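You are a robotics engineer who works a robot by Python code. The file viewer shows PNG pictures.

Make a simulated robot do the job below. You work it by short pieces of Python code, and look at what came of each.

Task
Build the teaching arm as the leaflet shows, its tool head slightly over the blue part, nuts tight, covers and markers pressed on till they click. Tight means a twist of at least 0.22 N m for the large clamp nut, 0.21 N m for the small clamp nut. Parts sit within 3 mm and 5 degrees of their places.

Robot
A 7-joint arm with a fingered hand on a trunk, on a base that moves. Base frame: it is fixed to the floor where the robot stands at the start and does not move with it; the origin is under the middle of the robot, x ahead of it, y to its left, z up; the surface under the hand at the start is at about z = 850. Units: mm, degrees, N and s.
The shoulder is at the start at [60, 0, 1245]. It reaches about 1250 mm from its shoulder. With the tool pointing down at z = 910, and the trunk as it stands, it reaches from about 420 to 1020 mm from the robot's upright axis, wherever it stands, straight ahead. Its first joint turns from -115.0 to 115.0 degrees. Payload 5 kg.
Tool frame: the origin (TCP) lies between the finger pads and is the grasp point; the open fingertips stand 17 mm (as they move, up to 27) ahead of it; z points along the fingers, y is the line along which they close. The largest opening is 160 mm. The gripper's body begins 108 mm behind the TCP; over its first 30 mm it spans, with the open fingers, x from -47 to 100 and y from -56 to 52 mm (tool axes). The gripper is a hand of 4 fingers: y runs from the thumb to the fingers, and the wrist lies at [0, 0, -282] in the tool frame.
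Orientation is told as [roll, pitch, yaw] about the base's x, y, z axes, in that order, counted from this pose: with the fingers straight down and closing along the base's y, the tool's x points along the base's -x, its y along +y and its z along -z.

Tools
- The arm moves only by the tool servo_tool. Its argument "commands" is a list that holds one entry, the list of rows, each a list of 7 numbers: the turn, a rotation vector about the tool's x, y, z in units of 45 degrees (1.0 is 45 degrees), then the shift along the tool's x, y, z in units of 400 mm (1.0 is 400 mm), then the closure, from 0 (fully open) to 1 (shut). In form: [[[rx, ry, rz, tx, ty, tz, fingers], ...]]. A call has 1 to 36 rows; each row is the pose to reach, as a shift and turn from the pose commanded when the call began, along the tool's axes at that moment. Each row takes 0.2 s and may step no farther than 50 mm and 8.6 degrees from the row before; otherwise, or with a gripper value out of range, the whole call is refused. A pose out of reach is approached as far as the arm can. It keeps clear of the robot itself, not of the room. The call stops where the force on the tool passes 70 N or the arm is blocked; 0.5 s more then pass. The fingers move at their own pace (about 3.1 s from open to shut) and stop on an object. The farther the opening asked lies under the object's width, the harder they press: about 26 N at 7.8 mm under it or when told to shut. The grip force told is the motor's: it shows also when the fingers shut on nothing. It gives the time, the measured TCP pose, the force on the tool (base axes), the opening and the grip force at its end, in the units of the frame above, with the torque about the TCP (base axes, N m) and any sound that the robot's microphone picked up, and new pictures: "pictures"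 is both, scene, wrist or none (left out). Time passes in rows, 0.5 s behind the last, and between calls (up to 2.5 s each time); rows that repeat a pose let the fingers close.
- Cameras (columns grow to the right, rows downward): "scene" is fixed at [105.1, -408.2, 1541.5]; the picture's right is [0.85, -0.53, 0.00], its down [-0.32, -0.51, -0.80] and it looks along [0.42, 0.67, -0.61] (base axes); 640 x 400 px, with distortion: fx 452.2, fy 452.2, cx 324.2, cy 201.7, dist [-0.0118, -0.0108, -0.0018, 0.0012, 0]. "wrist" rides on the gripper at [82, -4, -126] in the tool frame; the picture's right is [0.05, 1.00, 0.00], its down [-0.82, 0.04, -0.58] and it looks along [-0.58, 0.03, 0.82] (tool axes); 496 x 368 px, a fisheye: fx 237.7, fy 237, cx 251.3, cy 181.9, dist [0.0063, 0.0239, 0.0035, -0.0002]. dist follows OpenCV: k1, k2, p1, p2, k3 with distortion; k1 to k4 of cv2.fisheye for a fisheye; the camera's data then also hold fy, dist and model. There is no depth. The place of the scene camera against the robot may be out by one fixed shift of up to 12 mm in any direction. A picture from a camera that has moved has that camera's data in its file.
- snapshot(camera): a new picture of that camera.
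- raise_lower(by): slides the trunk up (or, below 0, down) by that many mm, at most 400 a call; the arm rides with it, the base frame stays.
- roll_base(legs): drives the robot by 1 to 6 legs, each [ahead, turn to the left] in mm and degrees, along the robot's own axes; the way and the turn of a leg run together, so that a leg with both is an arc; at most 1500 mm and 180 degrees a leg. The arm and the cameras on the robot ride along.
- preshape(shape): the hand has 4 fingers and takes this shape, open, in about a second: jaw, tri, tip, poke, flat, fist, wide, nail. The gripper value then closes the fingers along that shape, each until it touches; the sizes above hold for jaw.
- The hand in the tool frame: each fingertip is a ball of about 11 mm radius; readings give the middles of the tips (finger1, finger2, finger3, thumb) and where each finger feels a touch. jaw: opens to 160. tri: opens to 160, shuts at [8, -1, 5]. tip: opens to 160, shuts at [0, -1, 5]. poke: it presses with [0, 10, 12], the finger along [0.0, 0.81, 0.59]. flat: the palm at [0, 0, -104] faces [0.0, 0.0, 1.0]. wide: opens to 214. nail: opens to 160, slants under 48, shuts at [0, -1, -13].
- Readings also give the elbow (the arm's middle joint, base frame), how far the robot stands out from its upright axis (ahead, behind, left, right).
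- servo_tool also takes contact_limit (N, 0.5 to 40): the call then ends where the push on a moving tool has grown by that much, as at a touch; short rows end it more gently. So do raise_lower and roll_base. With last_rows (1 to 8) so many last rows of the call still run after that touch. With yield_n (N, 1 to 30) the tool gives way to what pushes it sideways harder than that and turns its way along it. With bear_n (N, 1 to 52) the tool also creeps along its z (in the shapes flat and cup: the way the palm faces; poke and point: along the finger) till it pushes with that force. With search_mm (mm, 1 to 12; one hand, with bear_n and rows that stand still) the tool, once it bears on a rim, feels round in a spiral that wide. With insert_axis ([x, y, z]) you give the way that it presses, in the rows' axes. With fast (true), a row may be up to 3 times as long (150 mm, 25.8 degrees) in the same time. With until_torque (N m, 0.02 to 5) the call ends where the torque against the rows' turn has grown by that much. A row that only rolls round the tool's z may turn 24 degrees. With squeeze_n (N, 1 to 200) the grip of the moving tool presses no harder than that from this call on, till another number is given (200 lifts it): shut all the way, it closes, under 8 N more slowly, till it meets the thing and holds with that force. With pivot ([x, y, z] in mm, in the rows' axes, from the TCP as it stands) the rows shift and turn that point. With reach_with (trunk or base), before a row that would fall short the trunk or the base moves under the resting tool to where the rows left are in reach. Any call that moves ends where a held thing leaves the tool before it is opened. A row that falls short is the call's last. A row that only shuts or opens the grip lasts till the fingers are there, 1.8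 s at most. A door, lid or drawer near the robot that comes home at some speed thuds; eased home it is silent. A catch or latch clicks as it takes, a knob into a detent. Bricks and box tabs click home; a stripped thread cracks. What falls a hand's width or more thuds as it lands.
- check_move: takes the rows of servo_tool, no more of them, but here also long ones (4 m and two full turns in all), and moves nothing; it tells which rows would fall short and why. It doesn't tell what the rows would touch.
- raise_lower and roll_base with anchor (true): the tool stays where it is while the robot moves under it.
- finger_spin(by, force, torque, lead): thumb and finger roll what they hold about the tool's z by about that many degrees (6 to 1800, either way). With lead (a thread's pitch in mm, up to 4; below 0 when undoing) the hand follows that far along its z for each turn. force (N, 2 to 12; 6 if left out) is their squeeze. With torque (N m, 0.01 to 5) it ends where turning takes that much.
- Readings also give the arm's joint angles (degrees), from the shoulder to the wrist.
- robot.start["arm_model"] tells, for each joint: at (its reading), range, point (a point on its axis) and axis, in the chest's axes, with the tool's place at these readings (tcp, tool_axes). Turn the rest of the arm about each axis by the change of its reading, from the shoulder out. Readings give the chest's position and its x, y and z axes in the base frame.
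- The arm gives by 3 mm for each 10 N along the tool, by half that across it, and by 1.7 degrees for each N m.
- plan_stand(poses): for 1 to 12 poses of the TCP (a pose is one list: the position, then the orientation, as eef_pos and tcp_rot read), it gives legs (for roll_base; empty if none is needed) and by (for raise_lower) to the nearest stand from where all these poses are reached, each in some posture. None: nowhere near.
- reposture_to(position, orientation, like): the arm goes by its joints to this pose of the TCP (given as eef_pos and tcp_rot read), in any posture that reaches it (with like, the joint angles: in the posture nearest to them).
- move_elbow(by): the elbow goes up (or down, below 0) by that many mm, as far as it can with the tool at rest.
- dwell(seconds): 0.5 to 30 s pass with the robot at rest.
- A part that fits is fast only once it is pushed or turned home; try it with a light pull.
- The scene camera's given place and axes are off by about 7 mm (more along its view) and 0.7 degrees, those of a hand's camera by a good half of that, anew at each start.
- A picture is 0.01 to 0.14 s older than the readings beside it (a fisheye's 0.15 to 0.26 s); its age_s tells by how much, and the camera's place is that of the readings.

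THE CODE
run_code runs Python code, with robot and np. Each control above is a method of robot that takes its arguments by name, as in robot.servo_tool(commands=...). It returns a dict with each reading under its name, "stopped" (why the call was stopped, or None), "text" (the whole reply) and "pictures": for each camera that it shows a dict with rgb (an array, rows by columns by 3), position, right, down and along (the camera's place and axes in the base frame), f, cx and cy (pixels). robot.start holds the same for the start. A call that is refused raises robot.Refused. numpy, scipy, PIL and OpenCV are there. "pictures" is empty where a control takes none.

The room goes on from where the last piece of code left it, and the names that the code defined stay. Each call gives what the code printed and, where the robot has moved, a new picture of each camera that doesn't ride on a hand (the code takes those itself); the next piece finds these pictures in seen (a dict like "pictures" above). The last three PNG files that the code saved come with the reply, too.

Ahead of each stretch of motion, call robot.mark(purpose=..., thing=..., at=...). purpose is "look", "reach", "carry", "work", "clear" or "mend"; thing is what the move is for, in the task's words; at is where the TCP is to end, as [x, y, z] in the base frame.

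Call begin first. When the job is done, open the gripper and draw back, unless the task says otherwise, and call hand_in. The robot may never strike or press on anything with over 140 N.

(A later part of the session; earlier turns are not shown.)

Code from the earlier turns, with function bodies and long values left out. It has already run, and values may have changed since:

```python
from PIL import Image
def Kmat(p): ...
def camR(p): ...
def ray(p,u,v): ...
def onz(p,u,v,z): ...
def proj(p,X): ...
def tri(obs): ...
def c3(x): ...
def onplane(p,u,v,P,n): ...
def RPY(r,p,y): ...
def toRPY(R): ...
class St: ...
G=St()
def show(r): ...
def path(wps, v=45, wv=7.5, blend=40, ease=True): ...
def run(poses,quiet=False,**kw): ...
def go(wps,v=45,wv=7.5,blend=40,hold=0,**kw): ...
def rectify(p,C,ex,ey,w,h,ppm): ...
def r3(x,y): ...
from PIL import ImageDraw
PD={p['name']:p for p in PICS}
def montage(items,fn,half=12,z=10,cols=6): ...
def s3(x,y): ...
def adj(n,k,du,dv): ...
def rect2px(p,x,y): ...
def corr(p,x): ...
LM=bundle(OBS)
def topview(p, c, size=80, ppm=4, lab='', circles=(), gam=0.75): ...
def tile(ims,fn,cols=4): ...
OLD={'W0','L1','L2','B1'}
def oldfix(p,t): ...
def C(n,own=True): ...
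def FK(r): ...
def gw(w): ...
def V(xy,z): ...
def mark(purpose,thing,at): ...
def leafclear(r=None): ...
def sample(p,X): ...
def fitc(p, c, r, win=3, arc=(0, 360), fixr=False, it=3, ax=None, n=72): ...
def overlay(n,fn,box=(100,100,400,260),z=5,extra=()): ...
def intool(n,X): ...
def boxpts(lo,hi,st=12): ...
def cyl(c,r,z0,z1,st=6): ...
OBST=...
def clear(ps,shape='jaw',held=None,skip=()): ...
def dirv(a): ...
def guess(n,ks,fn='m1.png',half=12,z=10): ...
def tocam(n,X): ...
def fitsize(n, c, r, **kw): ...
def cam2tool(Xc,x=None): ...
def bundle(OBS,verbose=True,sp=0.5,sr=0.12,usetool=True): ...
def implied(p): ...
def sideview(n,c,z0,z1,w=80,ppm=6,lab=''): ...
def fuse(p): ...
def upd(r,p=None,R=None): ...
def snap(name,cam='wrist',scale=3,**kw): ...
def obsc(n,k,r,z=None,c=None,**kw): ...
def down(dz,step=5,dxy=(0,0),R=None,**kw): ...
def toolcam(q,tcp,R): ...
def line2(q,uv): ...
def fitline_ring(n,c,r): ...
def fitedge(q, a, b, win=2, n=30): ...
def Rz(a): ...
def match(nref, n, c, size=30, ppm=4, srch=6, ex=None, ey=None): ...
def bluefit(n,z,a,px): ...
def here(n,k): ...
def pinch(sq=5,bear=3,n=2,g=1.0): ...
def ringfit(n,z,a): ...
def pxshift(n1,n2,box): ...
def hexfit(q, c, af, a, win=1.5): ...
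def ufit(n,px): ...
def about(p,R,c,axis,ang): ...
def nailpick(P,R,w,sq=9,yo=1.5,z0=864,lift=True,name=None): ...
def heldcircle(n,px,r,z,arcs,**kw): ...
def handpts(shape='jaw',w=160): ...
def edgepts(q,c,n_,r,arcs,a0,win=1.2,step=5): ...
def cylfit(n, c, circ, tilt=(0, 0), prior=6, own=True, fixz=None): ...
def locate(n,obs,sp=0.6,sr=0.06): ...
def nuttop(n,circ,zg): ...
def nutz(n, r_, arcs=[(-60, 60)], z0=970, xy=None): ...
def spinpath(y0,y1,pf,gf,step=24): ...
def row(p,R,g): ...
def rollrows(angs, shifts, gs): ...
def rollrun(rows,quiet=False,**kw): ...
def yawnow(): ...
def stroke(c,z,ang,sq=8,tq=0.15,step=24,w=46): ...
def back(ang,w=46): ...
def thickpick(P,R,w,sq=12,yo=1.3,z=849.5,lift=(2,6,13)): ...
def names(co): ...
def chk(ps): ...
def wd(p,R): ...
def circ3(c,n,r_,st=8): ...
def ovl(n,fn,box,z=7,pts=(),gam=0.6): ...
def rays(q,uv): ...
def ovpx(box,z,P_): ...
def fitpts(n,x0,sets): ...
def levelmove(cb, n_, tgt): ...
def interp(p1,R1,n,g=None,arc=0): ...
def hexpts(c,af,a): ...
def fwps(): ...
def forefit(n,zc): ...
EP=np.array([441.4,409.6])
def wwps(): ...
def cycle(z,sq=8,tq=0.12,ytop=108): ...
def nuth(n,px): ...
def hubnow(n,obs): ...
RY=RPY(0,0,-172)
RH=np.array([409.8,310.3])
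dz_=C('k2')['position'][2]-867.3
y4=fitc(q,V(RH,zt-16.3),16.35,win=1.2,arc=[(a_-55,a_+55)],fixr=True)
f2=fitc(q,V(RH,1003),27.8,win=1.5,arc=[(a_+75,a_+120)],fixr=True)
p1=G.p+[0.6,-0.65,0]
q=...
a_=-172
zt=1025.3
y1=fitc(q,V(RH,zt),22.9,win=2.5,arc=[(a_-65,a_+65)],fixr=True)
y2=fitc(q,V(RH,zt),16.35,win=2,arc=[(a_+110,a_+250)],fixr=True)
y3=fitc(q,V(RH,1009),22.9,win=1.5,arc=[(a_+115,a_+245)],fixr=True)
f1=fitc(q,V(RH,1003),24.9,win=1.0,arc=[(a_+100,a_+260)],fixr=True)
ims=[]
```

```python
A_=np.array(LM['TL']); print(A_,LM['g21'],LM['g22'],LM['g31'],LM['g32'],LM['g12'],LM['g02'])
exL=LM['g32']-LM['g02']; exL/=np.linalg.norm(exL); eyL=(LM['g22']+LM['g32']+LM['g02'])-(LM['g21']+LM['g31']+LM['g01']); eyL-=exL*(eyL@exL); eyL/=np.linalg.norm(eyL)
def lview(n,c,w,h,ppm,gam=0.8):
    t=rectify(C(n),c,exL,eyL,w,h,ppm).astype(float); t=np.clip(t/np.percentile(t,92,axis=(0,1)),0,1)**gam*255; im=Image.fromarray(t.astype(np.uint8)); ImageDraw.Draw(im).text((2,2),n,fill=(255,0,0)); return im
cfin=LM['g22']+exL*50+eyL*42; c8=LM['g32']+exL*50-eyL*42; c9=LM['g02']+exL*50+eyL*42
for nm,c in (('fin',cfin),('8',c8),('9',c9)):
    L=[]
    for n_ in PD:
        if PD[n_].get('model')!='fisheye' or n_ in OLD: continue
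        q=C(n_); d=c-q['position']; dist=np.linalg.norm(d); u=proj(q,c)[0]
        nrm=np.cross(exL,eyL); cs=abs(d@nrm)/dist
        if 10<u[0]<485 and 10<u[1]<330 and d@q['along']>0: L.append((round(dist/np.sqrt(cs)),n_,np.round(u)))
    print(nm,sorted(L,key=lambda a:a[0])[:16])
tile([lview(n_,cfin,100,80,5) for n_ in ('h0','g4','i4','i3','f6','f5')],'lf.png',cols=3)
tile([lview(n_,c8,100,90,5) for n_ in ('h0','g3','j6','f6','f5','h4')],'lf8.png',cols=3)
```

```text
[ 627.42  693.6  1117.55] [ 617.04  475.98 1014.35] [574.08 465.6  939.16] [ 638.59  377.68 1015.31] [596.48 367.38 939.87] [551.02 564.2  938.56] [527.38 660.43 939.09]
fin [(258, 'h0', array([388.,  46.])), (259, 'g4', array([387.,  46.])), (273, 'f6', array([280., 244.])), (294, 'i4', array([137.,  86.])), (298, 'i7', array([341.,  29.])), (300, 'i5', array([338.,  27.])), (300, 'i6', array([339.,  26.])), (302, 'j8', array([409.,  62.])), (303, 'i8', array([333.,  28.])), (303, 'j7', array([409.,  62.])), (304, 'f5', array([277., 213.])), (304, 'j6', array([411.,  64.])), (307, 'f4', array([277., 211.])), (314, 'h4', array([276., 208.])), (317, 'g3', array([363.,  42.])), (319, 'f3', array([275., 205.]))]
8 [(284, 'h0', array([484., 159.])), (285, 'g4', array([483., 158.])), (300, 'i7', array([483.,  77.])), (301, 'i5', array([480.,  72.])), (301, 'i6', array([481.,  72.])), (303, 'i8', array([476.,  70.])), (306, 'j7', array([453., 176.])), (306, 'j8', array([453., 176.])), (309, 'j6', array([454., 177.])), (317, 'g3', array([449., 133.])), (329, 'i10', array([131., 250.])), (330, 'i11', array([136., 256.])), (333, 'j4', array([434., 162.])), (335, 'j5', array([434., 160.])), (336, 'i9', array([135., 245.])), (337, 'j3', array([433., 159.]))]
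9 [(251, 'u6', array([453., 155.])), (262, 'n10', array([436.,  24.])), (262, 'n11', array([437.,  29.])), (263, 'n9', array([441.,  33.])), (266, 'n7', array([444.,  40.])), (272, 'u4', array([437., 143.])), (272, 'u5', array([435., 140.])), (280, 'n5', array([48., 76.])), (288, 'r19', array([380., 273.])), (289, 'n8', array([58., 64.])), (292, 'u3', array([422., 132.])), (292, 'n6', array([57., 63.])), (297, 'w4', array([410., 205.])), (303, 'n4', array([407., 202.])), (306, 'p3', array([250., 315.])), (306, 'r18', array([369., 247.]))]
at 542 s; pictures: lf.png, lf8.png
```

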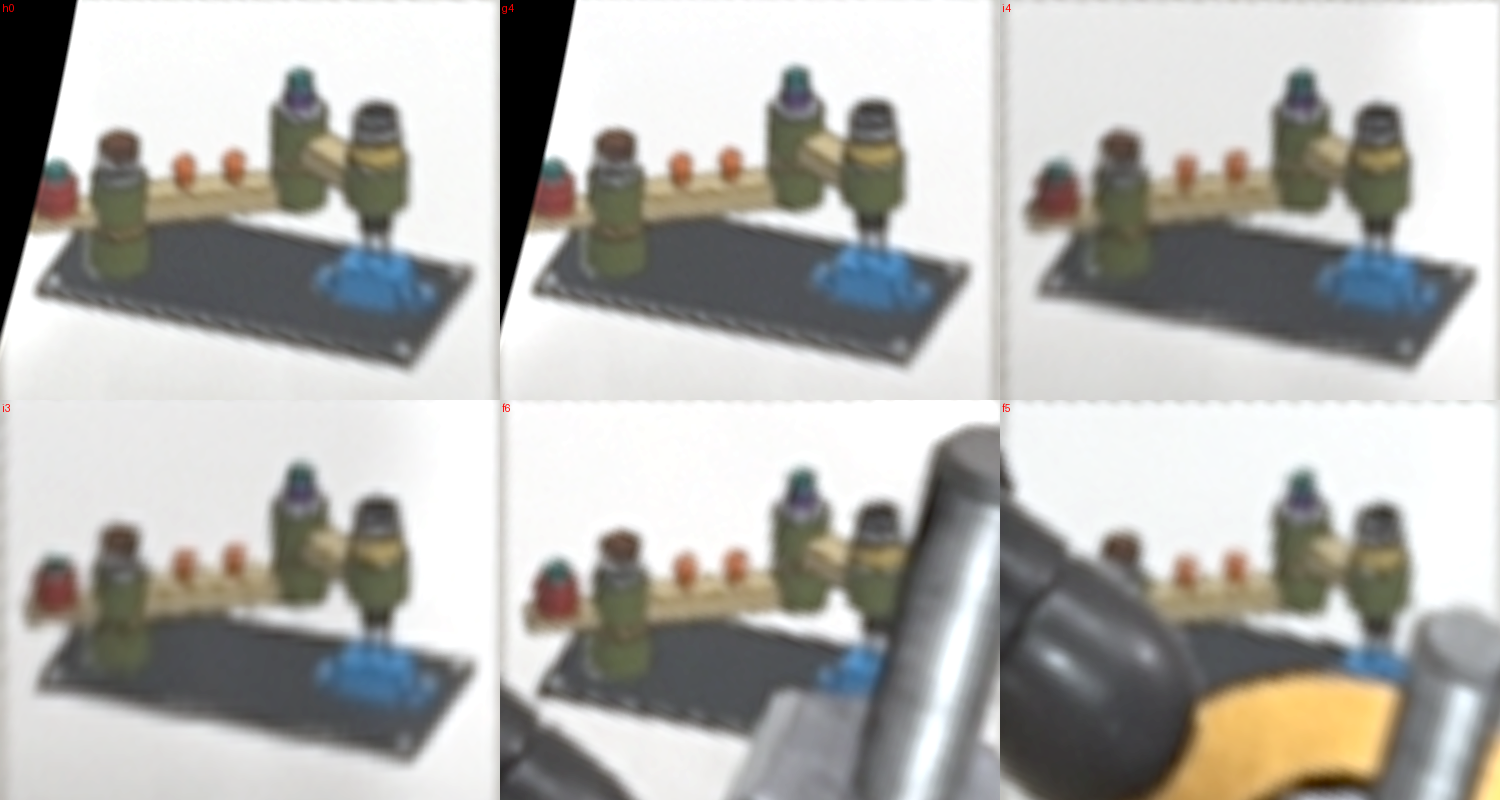

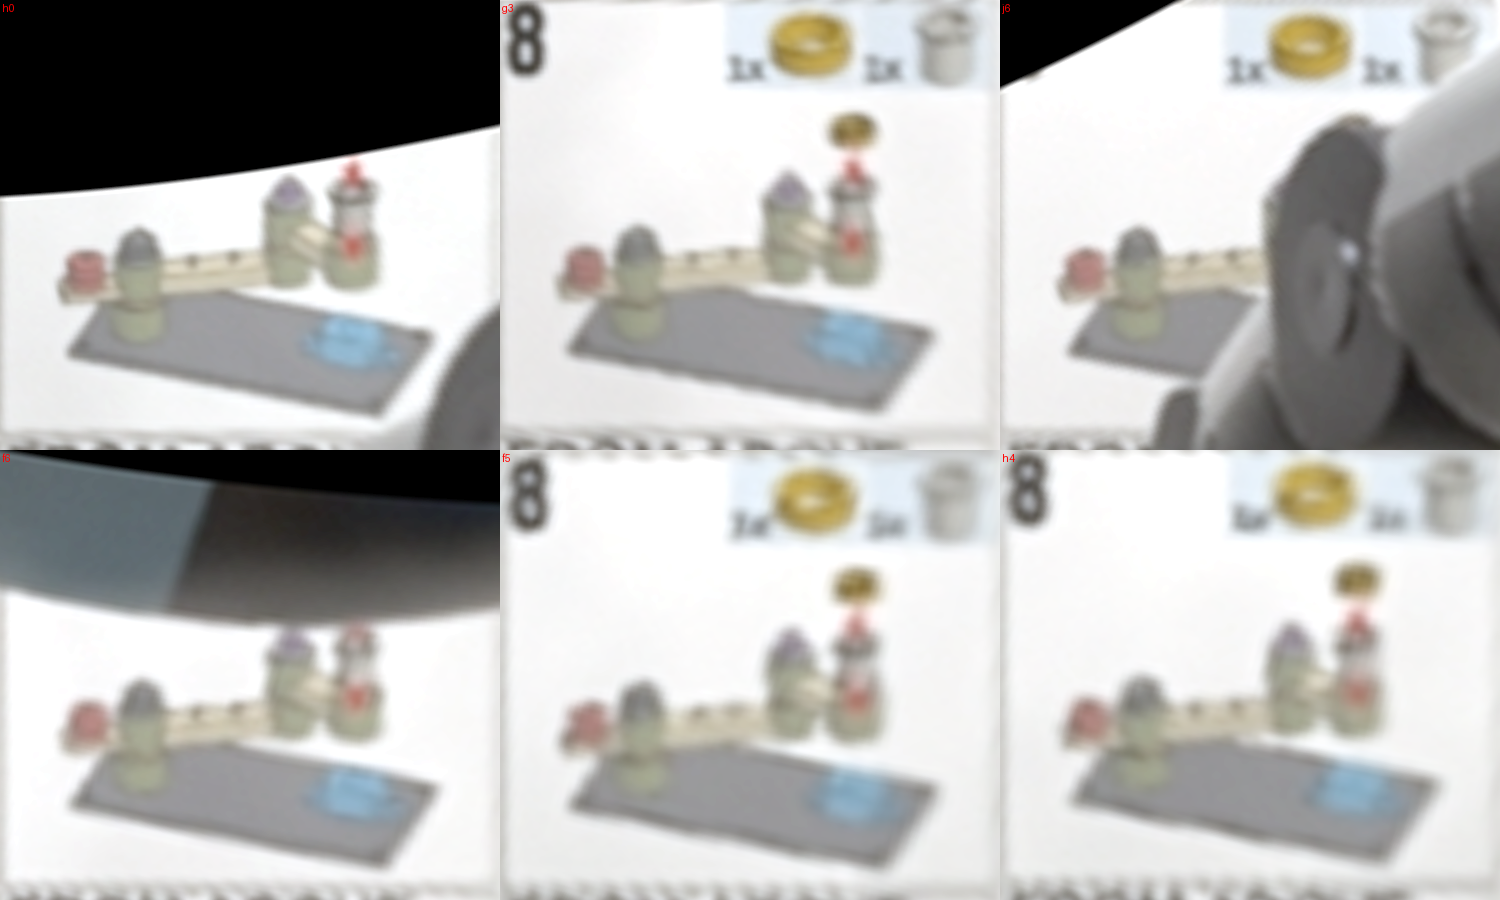

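```python
p1=G.p+[0.3,-1.0,0.3]
r=run([(p1,RY,1.)]*2,quiet=True)
mark('clear','yellow ring',G.p+[0,0,45])
r=run([(G.p.copy(),RY,gw(60))]*3,quiet=True); print(G.mp,r['grip_width']); snap('k5')
def lstack(ns,c,w,h,ppm):
    import cv2
    ts=[rectify(C(n),c,exL,eyL,w,h,ppm).astype(np.float32) for n in ns]; ts=[t/np.percentile(t,92,axis=(0,1)).astype(np.float32) for t in ts]; ref=ts[0].mean(2); out=[ts[0]]
    for n,t in zip(ns[1:],ts[1:]):
        W=np.eye(2,3,dtype=np.float32)
        try:
            cc,W=cv2.findTransformECC(ref,t.mean(2),W,cv2.MOTION_AFFINE,(3,200,1e-6),None,5)
        except Exception as ex: print(n,'fail'); continue
        print(n,round(cc,3),end='; ')
        if cc>0.96: out.append(cv2.warpAffine(t,W,t.shape[1::-1],flags=cv2.INTER_LINEAR+cv2.WARP_INVERSE_MAP,borderMode=cv2.BORDER_REPLICATE))
    m=np.mean(out,0); m=m+1.6*(m-cv2.GaussianBlur(m,(0,0),ppm*1.0))
    return Image.fromarray((np.clip(m,0,1)**0.8*255).astype(np.uint8))
im1=lstack(['h0','g4','g3','i4','i3','i5','i6','i7','i8','j3','j4','j5','j6','j7','j8'],cfin+exL*22+eyL*2,52,66,12); print()
tile([lview(n_,c9,100,90,5) for n_ in ('u6','n10','n7','u4','r19','w4')],'lf9.png',cols=3); im1.save('lf.png')
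```

```text
[ 409.43  309.67 1026.28] 54.7
g4 0.999; g3 0.996; i4 0.989; i3 0.988; i5 0.996; i6 0.997; i7 0.997; i8 0.996; j3 0.99; j4 0.991; j5 0.992; j6 0.994; j7 0.993; j8 0.993;
at 543 s; pictures: scene, k5.png, lf9.png, lf.png
```

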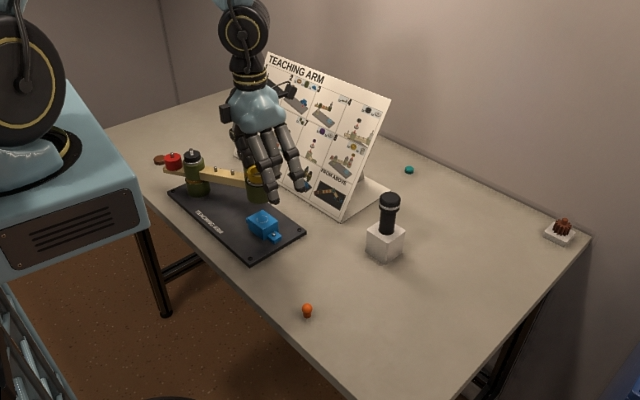

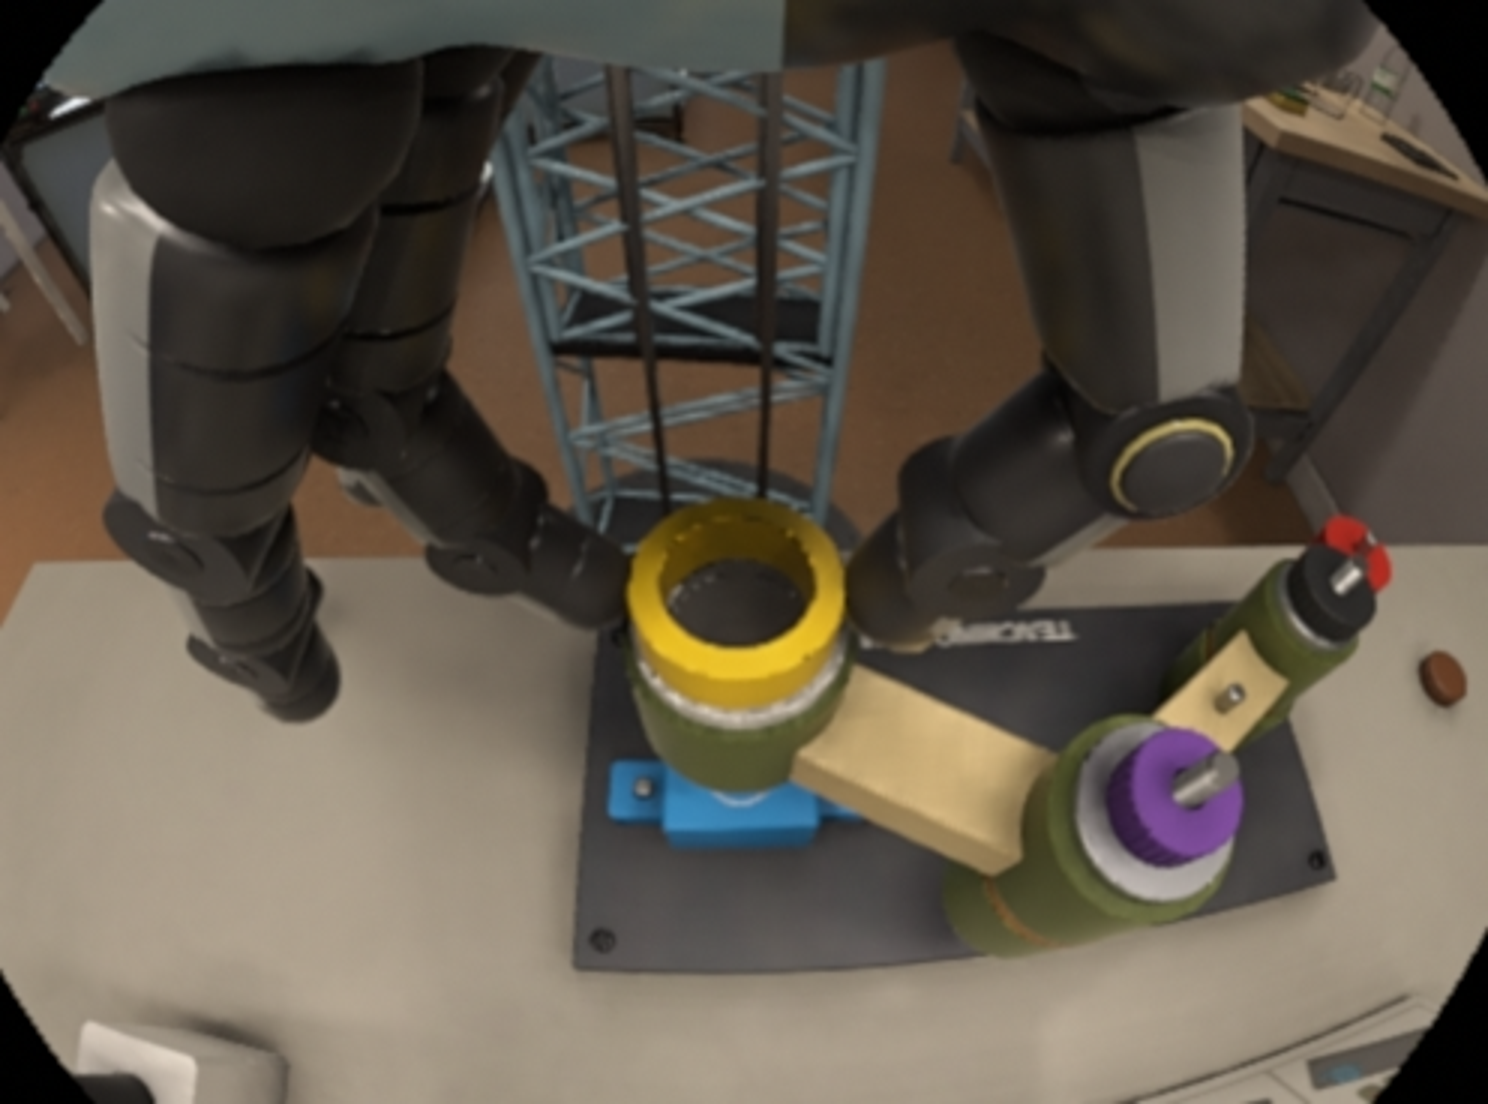

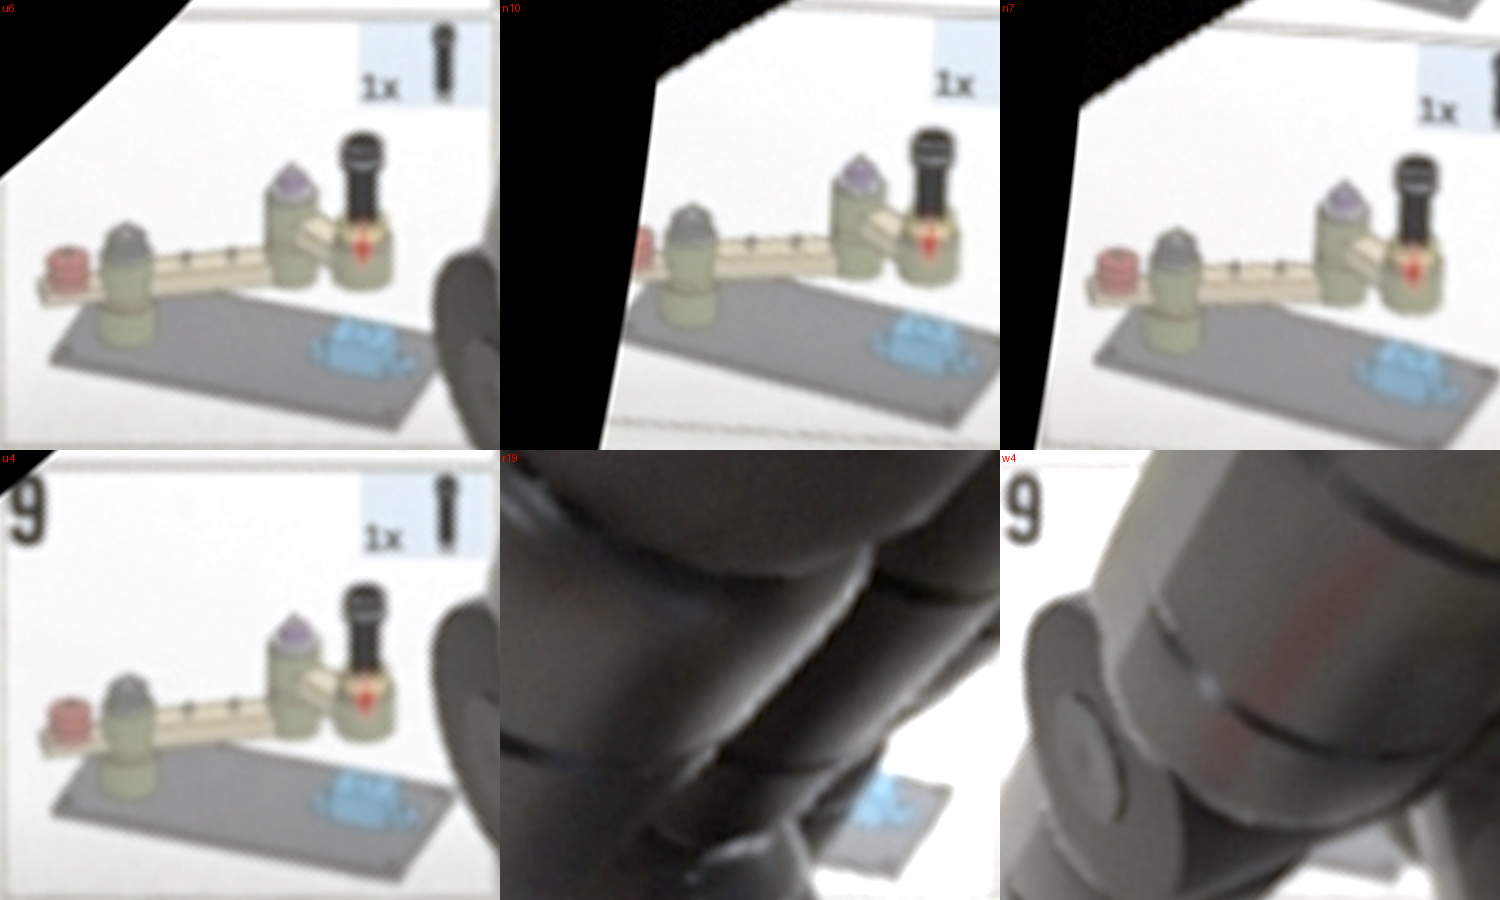

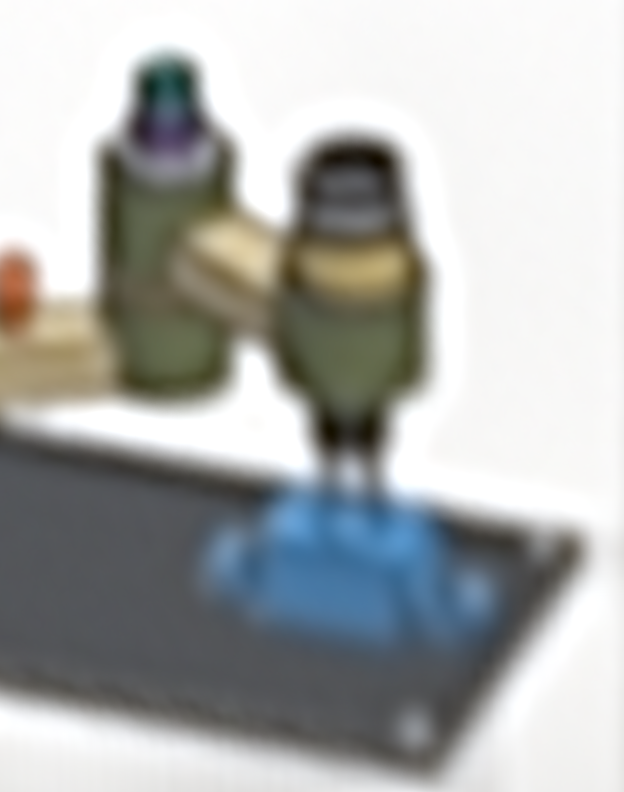

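```python
PT=LM['tool'].copy(); snap('k5s','scene',0)
tile([sideview(n_,V(PT[:2],950),840,1020,w=90,ppm=5) for n_ in ('k5s','i9','i7')],'sv.png')
OBST['fore']=np.r_[cyl(RH,28,960,1003),cyl(RH,25,1003,1009),cyl(RH,23,1009,1025),np.concatenate([cyl(EP+(RH-EP)*t,15,965,983) for t in (0.35,0.5,0.65)])]
RTl=RPY(0,0,-172); p0=G.p.copy()
wps=[(p0+[0,0,48],RY,gw(60)),(V((575,150),1075),RTl,gw(58)),(V(PT[:2],1030),RTl,gw(56))]
ps=path(wps,v=45,wv=8,blend=30)
for a,b,g_ in ps: print(a.round(0),round(wd(a,b)),clear([(a,b,g_)],'tip'))
chk(ps+[(V(PT[:2],989),RTl,gw(56))]); print(clear([(V(PT[:2],z),RTl,gw(56)) for z in (989,1050,1100,1150,1190)],'tip',skip=('tool',)))
```

```text
[ 410.  310. 1050.] 399 {'link': 109, 'epost': 30, 'fore': 11}
[ 430.  291. 1074.] 411 {'epost': 52, 'fore': 34}
[ 460.  261. 1074.] 434 {'tool': 116, 'epost': 78, 'fore': 35}
[ 491.  232. 1075.] 459 {'tool': 83, 'epost': 107, 'fore': 50}
[ 521.  202. 1075.] 486 {'tool': 62, 'fore': 83}
[ 552.  173. 1075.] 516 {'leaflet': 112, 'tool': 60}
[ 582.  146. 1064.] 547 {'leaflet': 95, 'tool': 49}
[ 601.  131. 1040.] 567 {'leaflet': 83, 'tool': 25}
[ 608.  126. 1030.] 575 {'leaflet': 78, 'tool': 17}
every row is in reach
fingertips at the last pose, as now bent (base frame): [[651.0, 26.0, 988.0], [613.0, 88.0, 982.0], [592.0, 18.0, 988.0], [602.0, 164.0, 984.0]]
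{'leaflet': 62}
at 543 s; pictures: scene, sv.png
```

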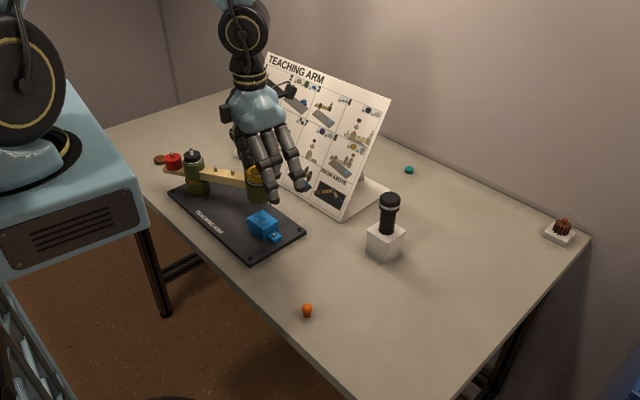

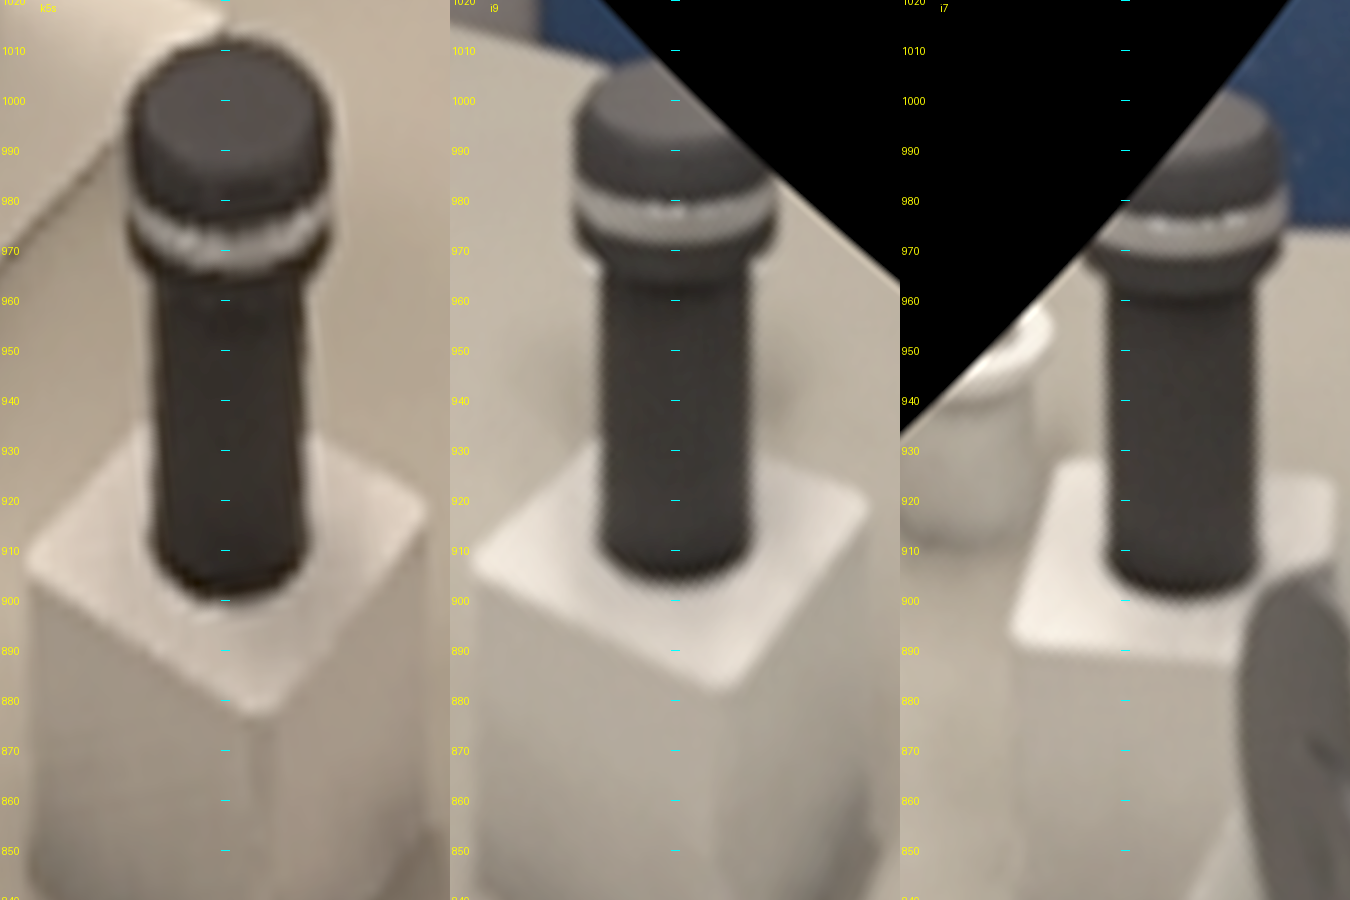

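```python
mark('reach','tool head',V(PT[:2],990))
r=run(ps+[ps[-1]]*2); snap('l1')
q=C('l1'); a_=-172
t1=fitc(q,V(PT[:2],997.5),17,win=3); print(t1); t2=fitc(q,V(PT[:2],995),20,win=2,arc=[(a_-85,a_+85)]); print(t2)
ovl('l1','ov.png',(195,95,305,215),8,[circ3(t1[0],[0,0,1],t1[1],16),circ3(t2[0],[0,0,1],t2[1],16),circ3(V(t2[0][:2],972),[0,0,1],20,16)])
```

```text
t 545.9 pos [607.9, 124.7, 1029.8] rot [-0.2, -0.4, -172.2] F [0.8, -0.1, -0.1] T [0.02, -0.02, 0.04] w 56.7 gf 0.0 stop None
    mean force: [0.85, -0.11, -0.43]
    fingertips: [[29.8, 124.2, -13.8], [0.3, 37.7, 5.9], [-30.9, 125.3, -14.8], [0.5, -41.0, 4.3]]
    joint angles: [-14.5, 42.4, -29.7, 116.9, 40.0, 31.4, 42.6]
    joints allow a turn about the tool's z of: [150.0, -300.0]
(array([606.34, 125.46, 997.5 ]), 18.48, 0.2)
(array([607.5 , 125.74, 995.  ]), 20.88, 0.07)
at 546 s; pictures: scene, l1.png, ov.png
```

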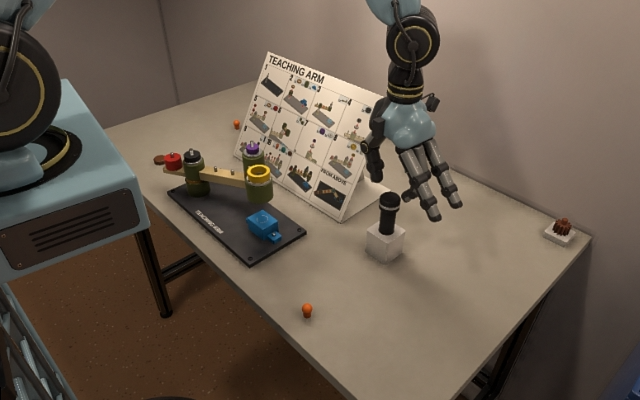

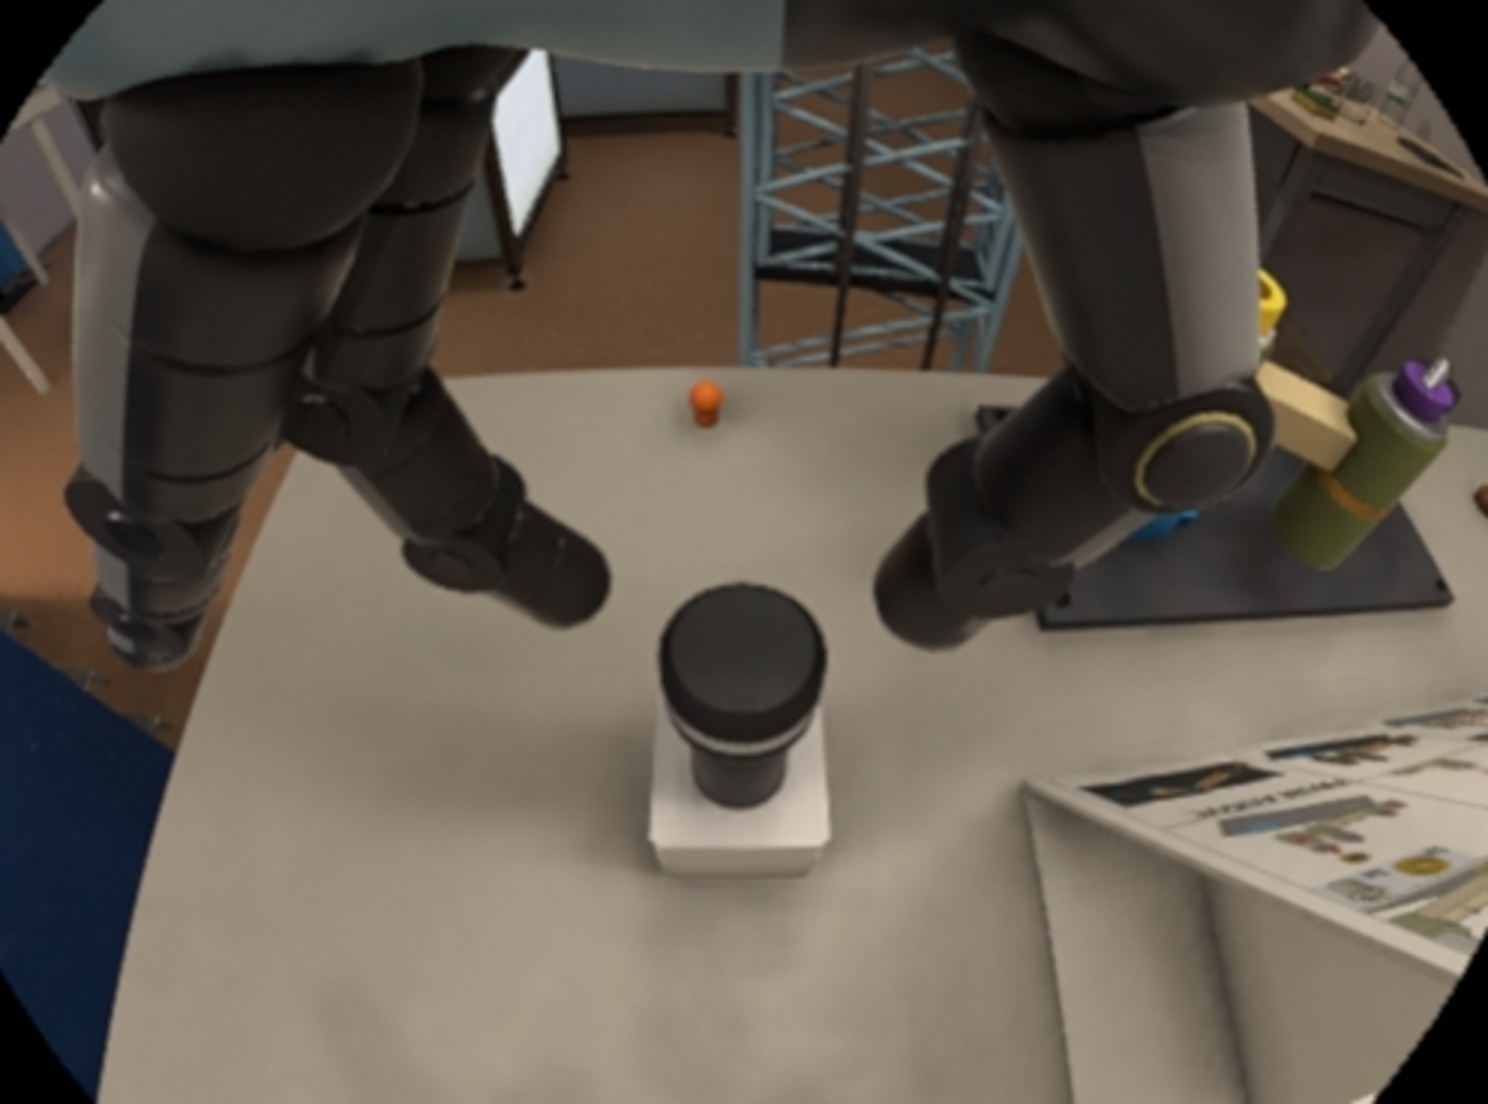

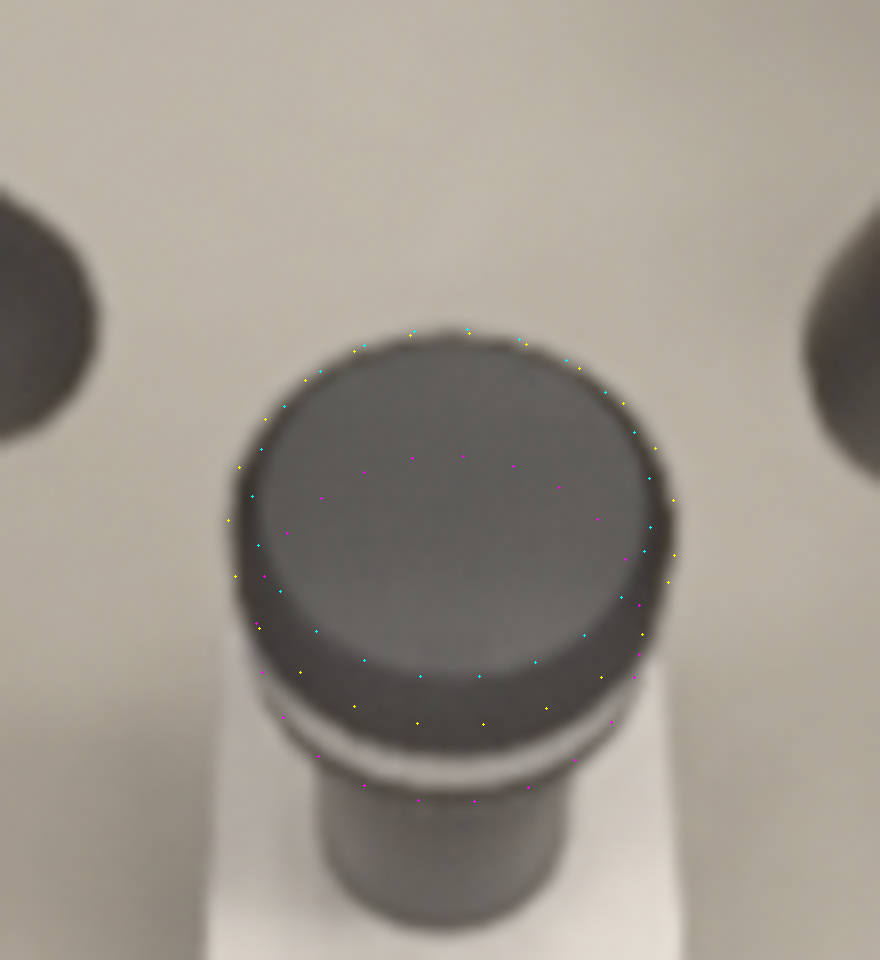

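```python
s1=fitc(q,V((607.5,125.7),913),15.6,win=2.5,arc=[(a_+95,a_+265)]); print(s1)
BLK=[onz(q,*r3(*px_),913) for px_ in ((651,840),(829,841))]; print(BLK)
TT=V((607.6,125.7),990)+RTl@np.array([0,1.4,0])
r=run([(V(TT[:2],z),RTl,gw(w_)) for z,w_ in ((1023,52),(1014,49),(1005,49),(997,49),(992,49),(990,49),(990,49))],contact_limit=2.5,quiet=True); e_=TT-G.mp; print(e_,RTl.T@e_,r['stopped'])
e_=np.where(np.abs(e_)>0.6,e_,0)
r=run([(G.p+e_,RTl,gw(49))]*(1 if e_[:2].any() else 0)+[(G.p+e_,RTl,1.)]*4,squeeze_n=16); print(G.mp); snap('l2')
```

```text
(array([608.09, 125.91, 913.  ]), 16.83, 0.06)
[array([641.44, 102.41, 913.  ]), array([630.53, 161.1 , 913.  ])]
[0.98 1.09 1.17] [ 1.12 -0.94 -1.17] None
t 549.8 pos [608.1, 124.9, 988.4] rot [0.1, 0.0, -172.1] F [0.3, -1.1, -0.5] T [-0.01, -0.02, -0.03] w 38.4 gf 16.0 stop None
    mean force: [-0.01, 0.09, -0.18]
    fingertips: [[29.9, 105.8, -0.9], [0.2, 28.0, 6.7], [-29.8, 106.8, -1.0], [0.4, -30.7, 2.6]]
    touch: [-, [0.5, 21.1, 5.8], -, [-0.5, -21.4, 3.9]]
    joint angles: [-12.8, 46.0, -27.2, 116.6, 44.1, 27.8, 39.2]
    joints allow a turn about the tool's z of: [150.0, -310.0]
[608.56 124.54 989.32]
at 550 s; pictures: scene, l2.png
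```

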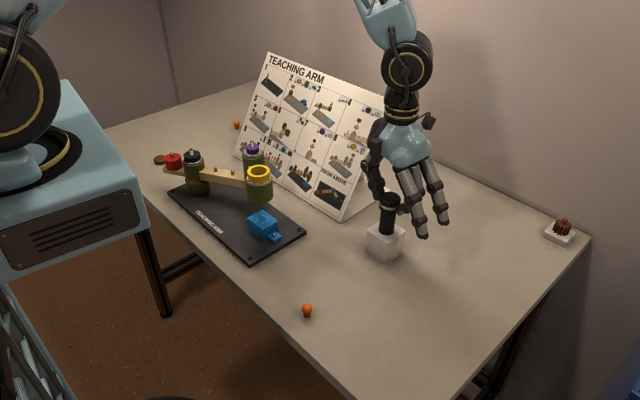

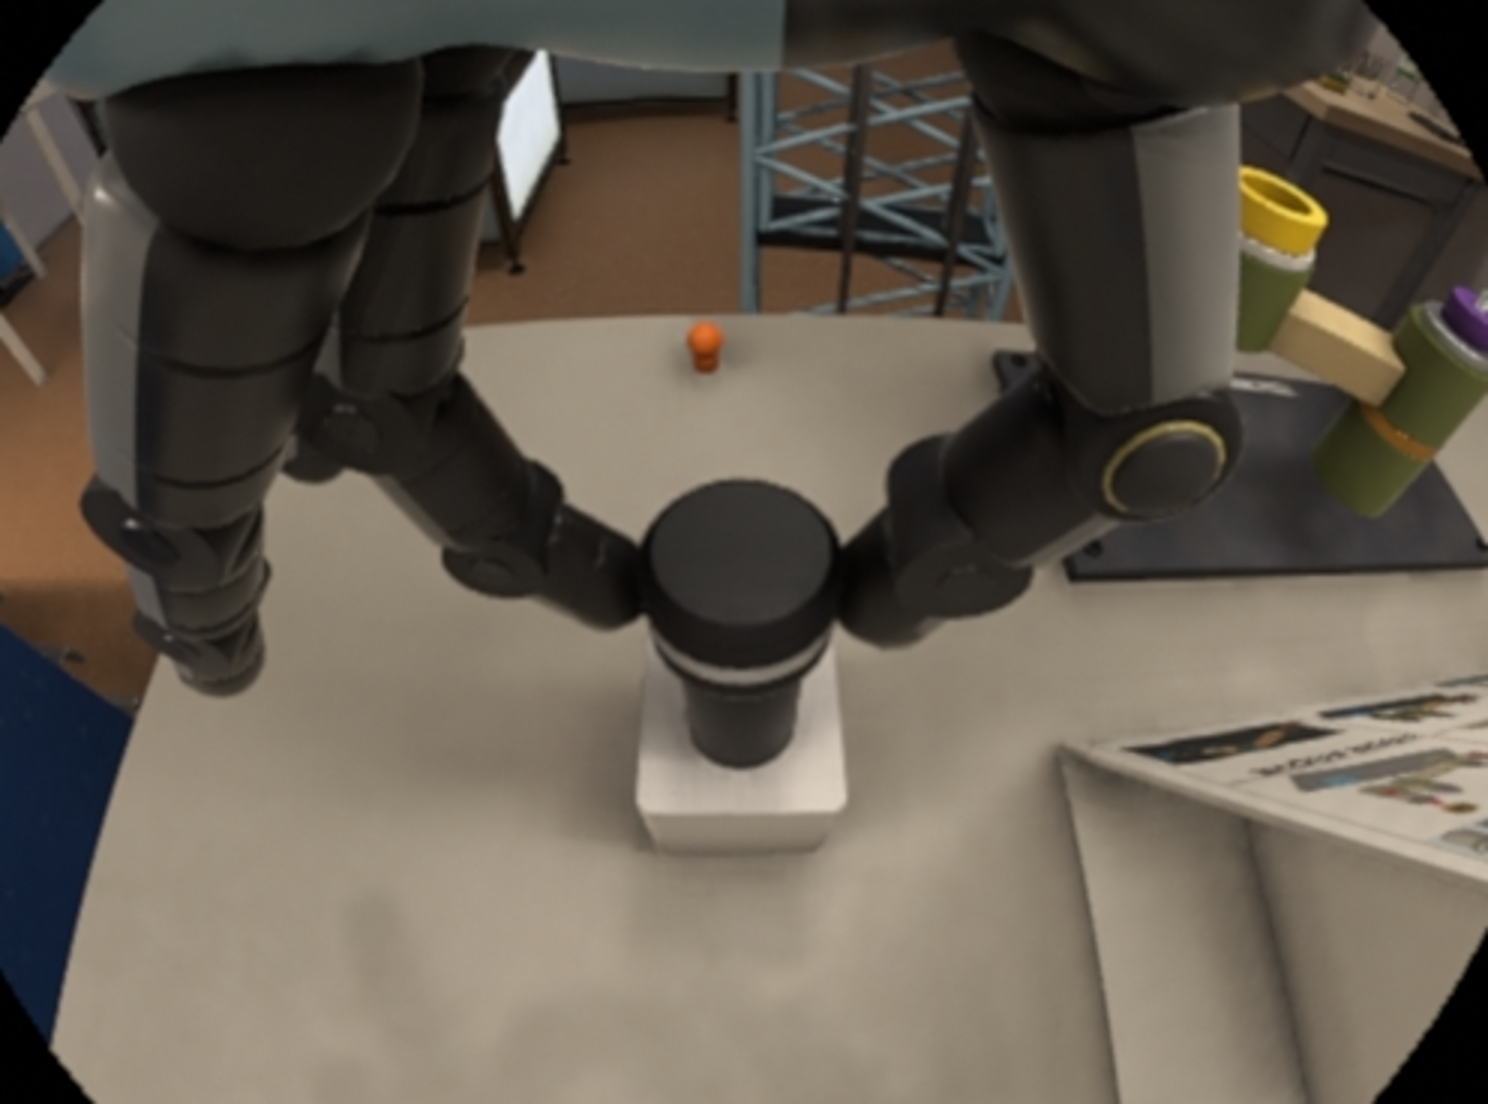

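```python
mark('carry','tool head',V(RH,1042))
p0=G.p.copy(); R1=G.R.copy()
r=run([(p0+[0,0,z],R1,1.) for z in (1.5,4,8,13,18,23,28,33,38,43,48)],contact_limit=5,quiet=True); print(r['stopped'],r['ft_force'],G.mp-p0)
if not r['stopped']:
    r=run([(p0+[0,0,z],R1,1.) for z in (56,68,84,102,114,118,118,118)]); snap('l3'); snap('l3s','scene',0,n=4)
    tile([sideview('l3s',V(G.mp[:2],1000),900,1130,w=90,ppm=5),sideview('l3',V(G.mp[:2],1000),900,1130,w=90,ppm=5)],'sv.png')
```

```text
None [0.2, 0.6, -1.0] [-0.62 -0.16 48.28]
t 554.3 pos [609.4, 125.9, 1107.4] rot [0.1, 0.0, -172.1] F [0.7, -0.3, -1.6] T [0.0, -0.03, -0.01] w 38.4 gf 15.8 stop None
    mean force: [0.06, -0.36, -1.04]
    fingertips: [[30.0, 98.1, 3.5], [0.2, 28.0, 6.7], [-29.9, 94.4, 3.7], [0.4, -30.7, 2.6]]
    touch: [-, [1.4, 21.0, 5.9], -, [-0.7, -20.8, 3.7]]
    joint angles: [-20.3, 35.8, -36.9, 117.0, 34.3, 38.1, 47.5]
    joints allow a turn about the tool's z of: [150.0, -300.0]
at 554 s; pictures: scene, l3.png, sv.png
```

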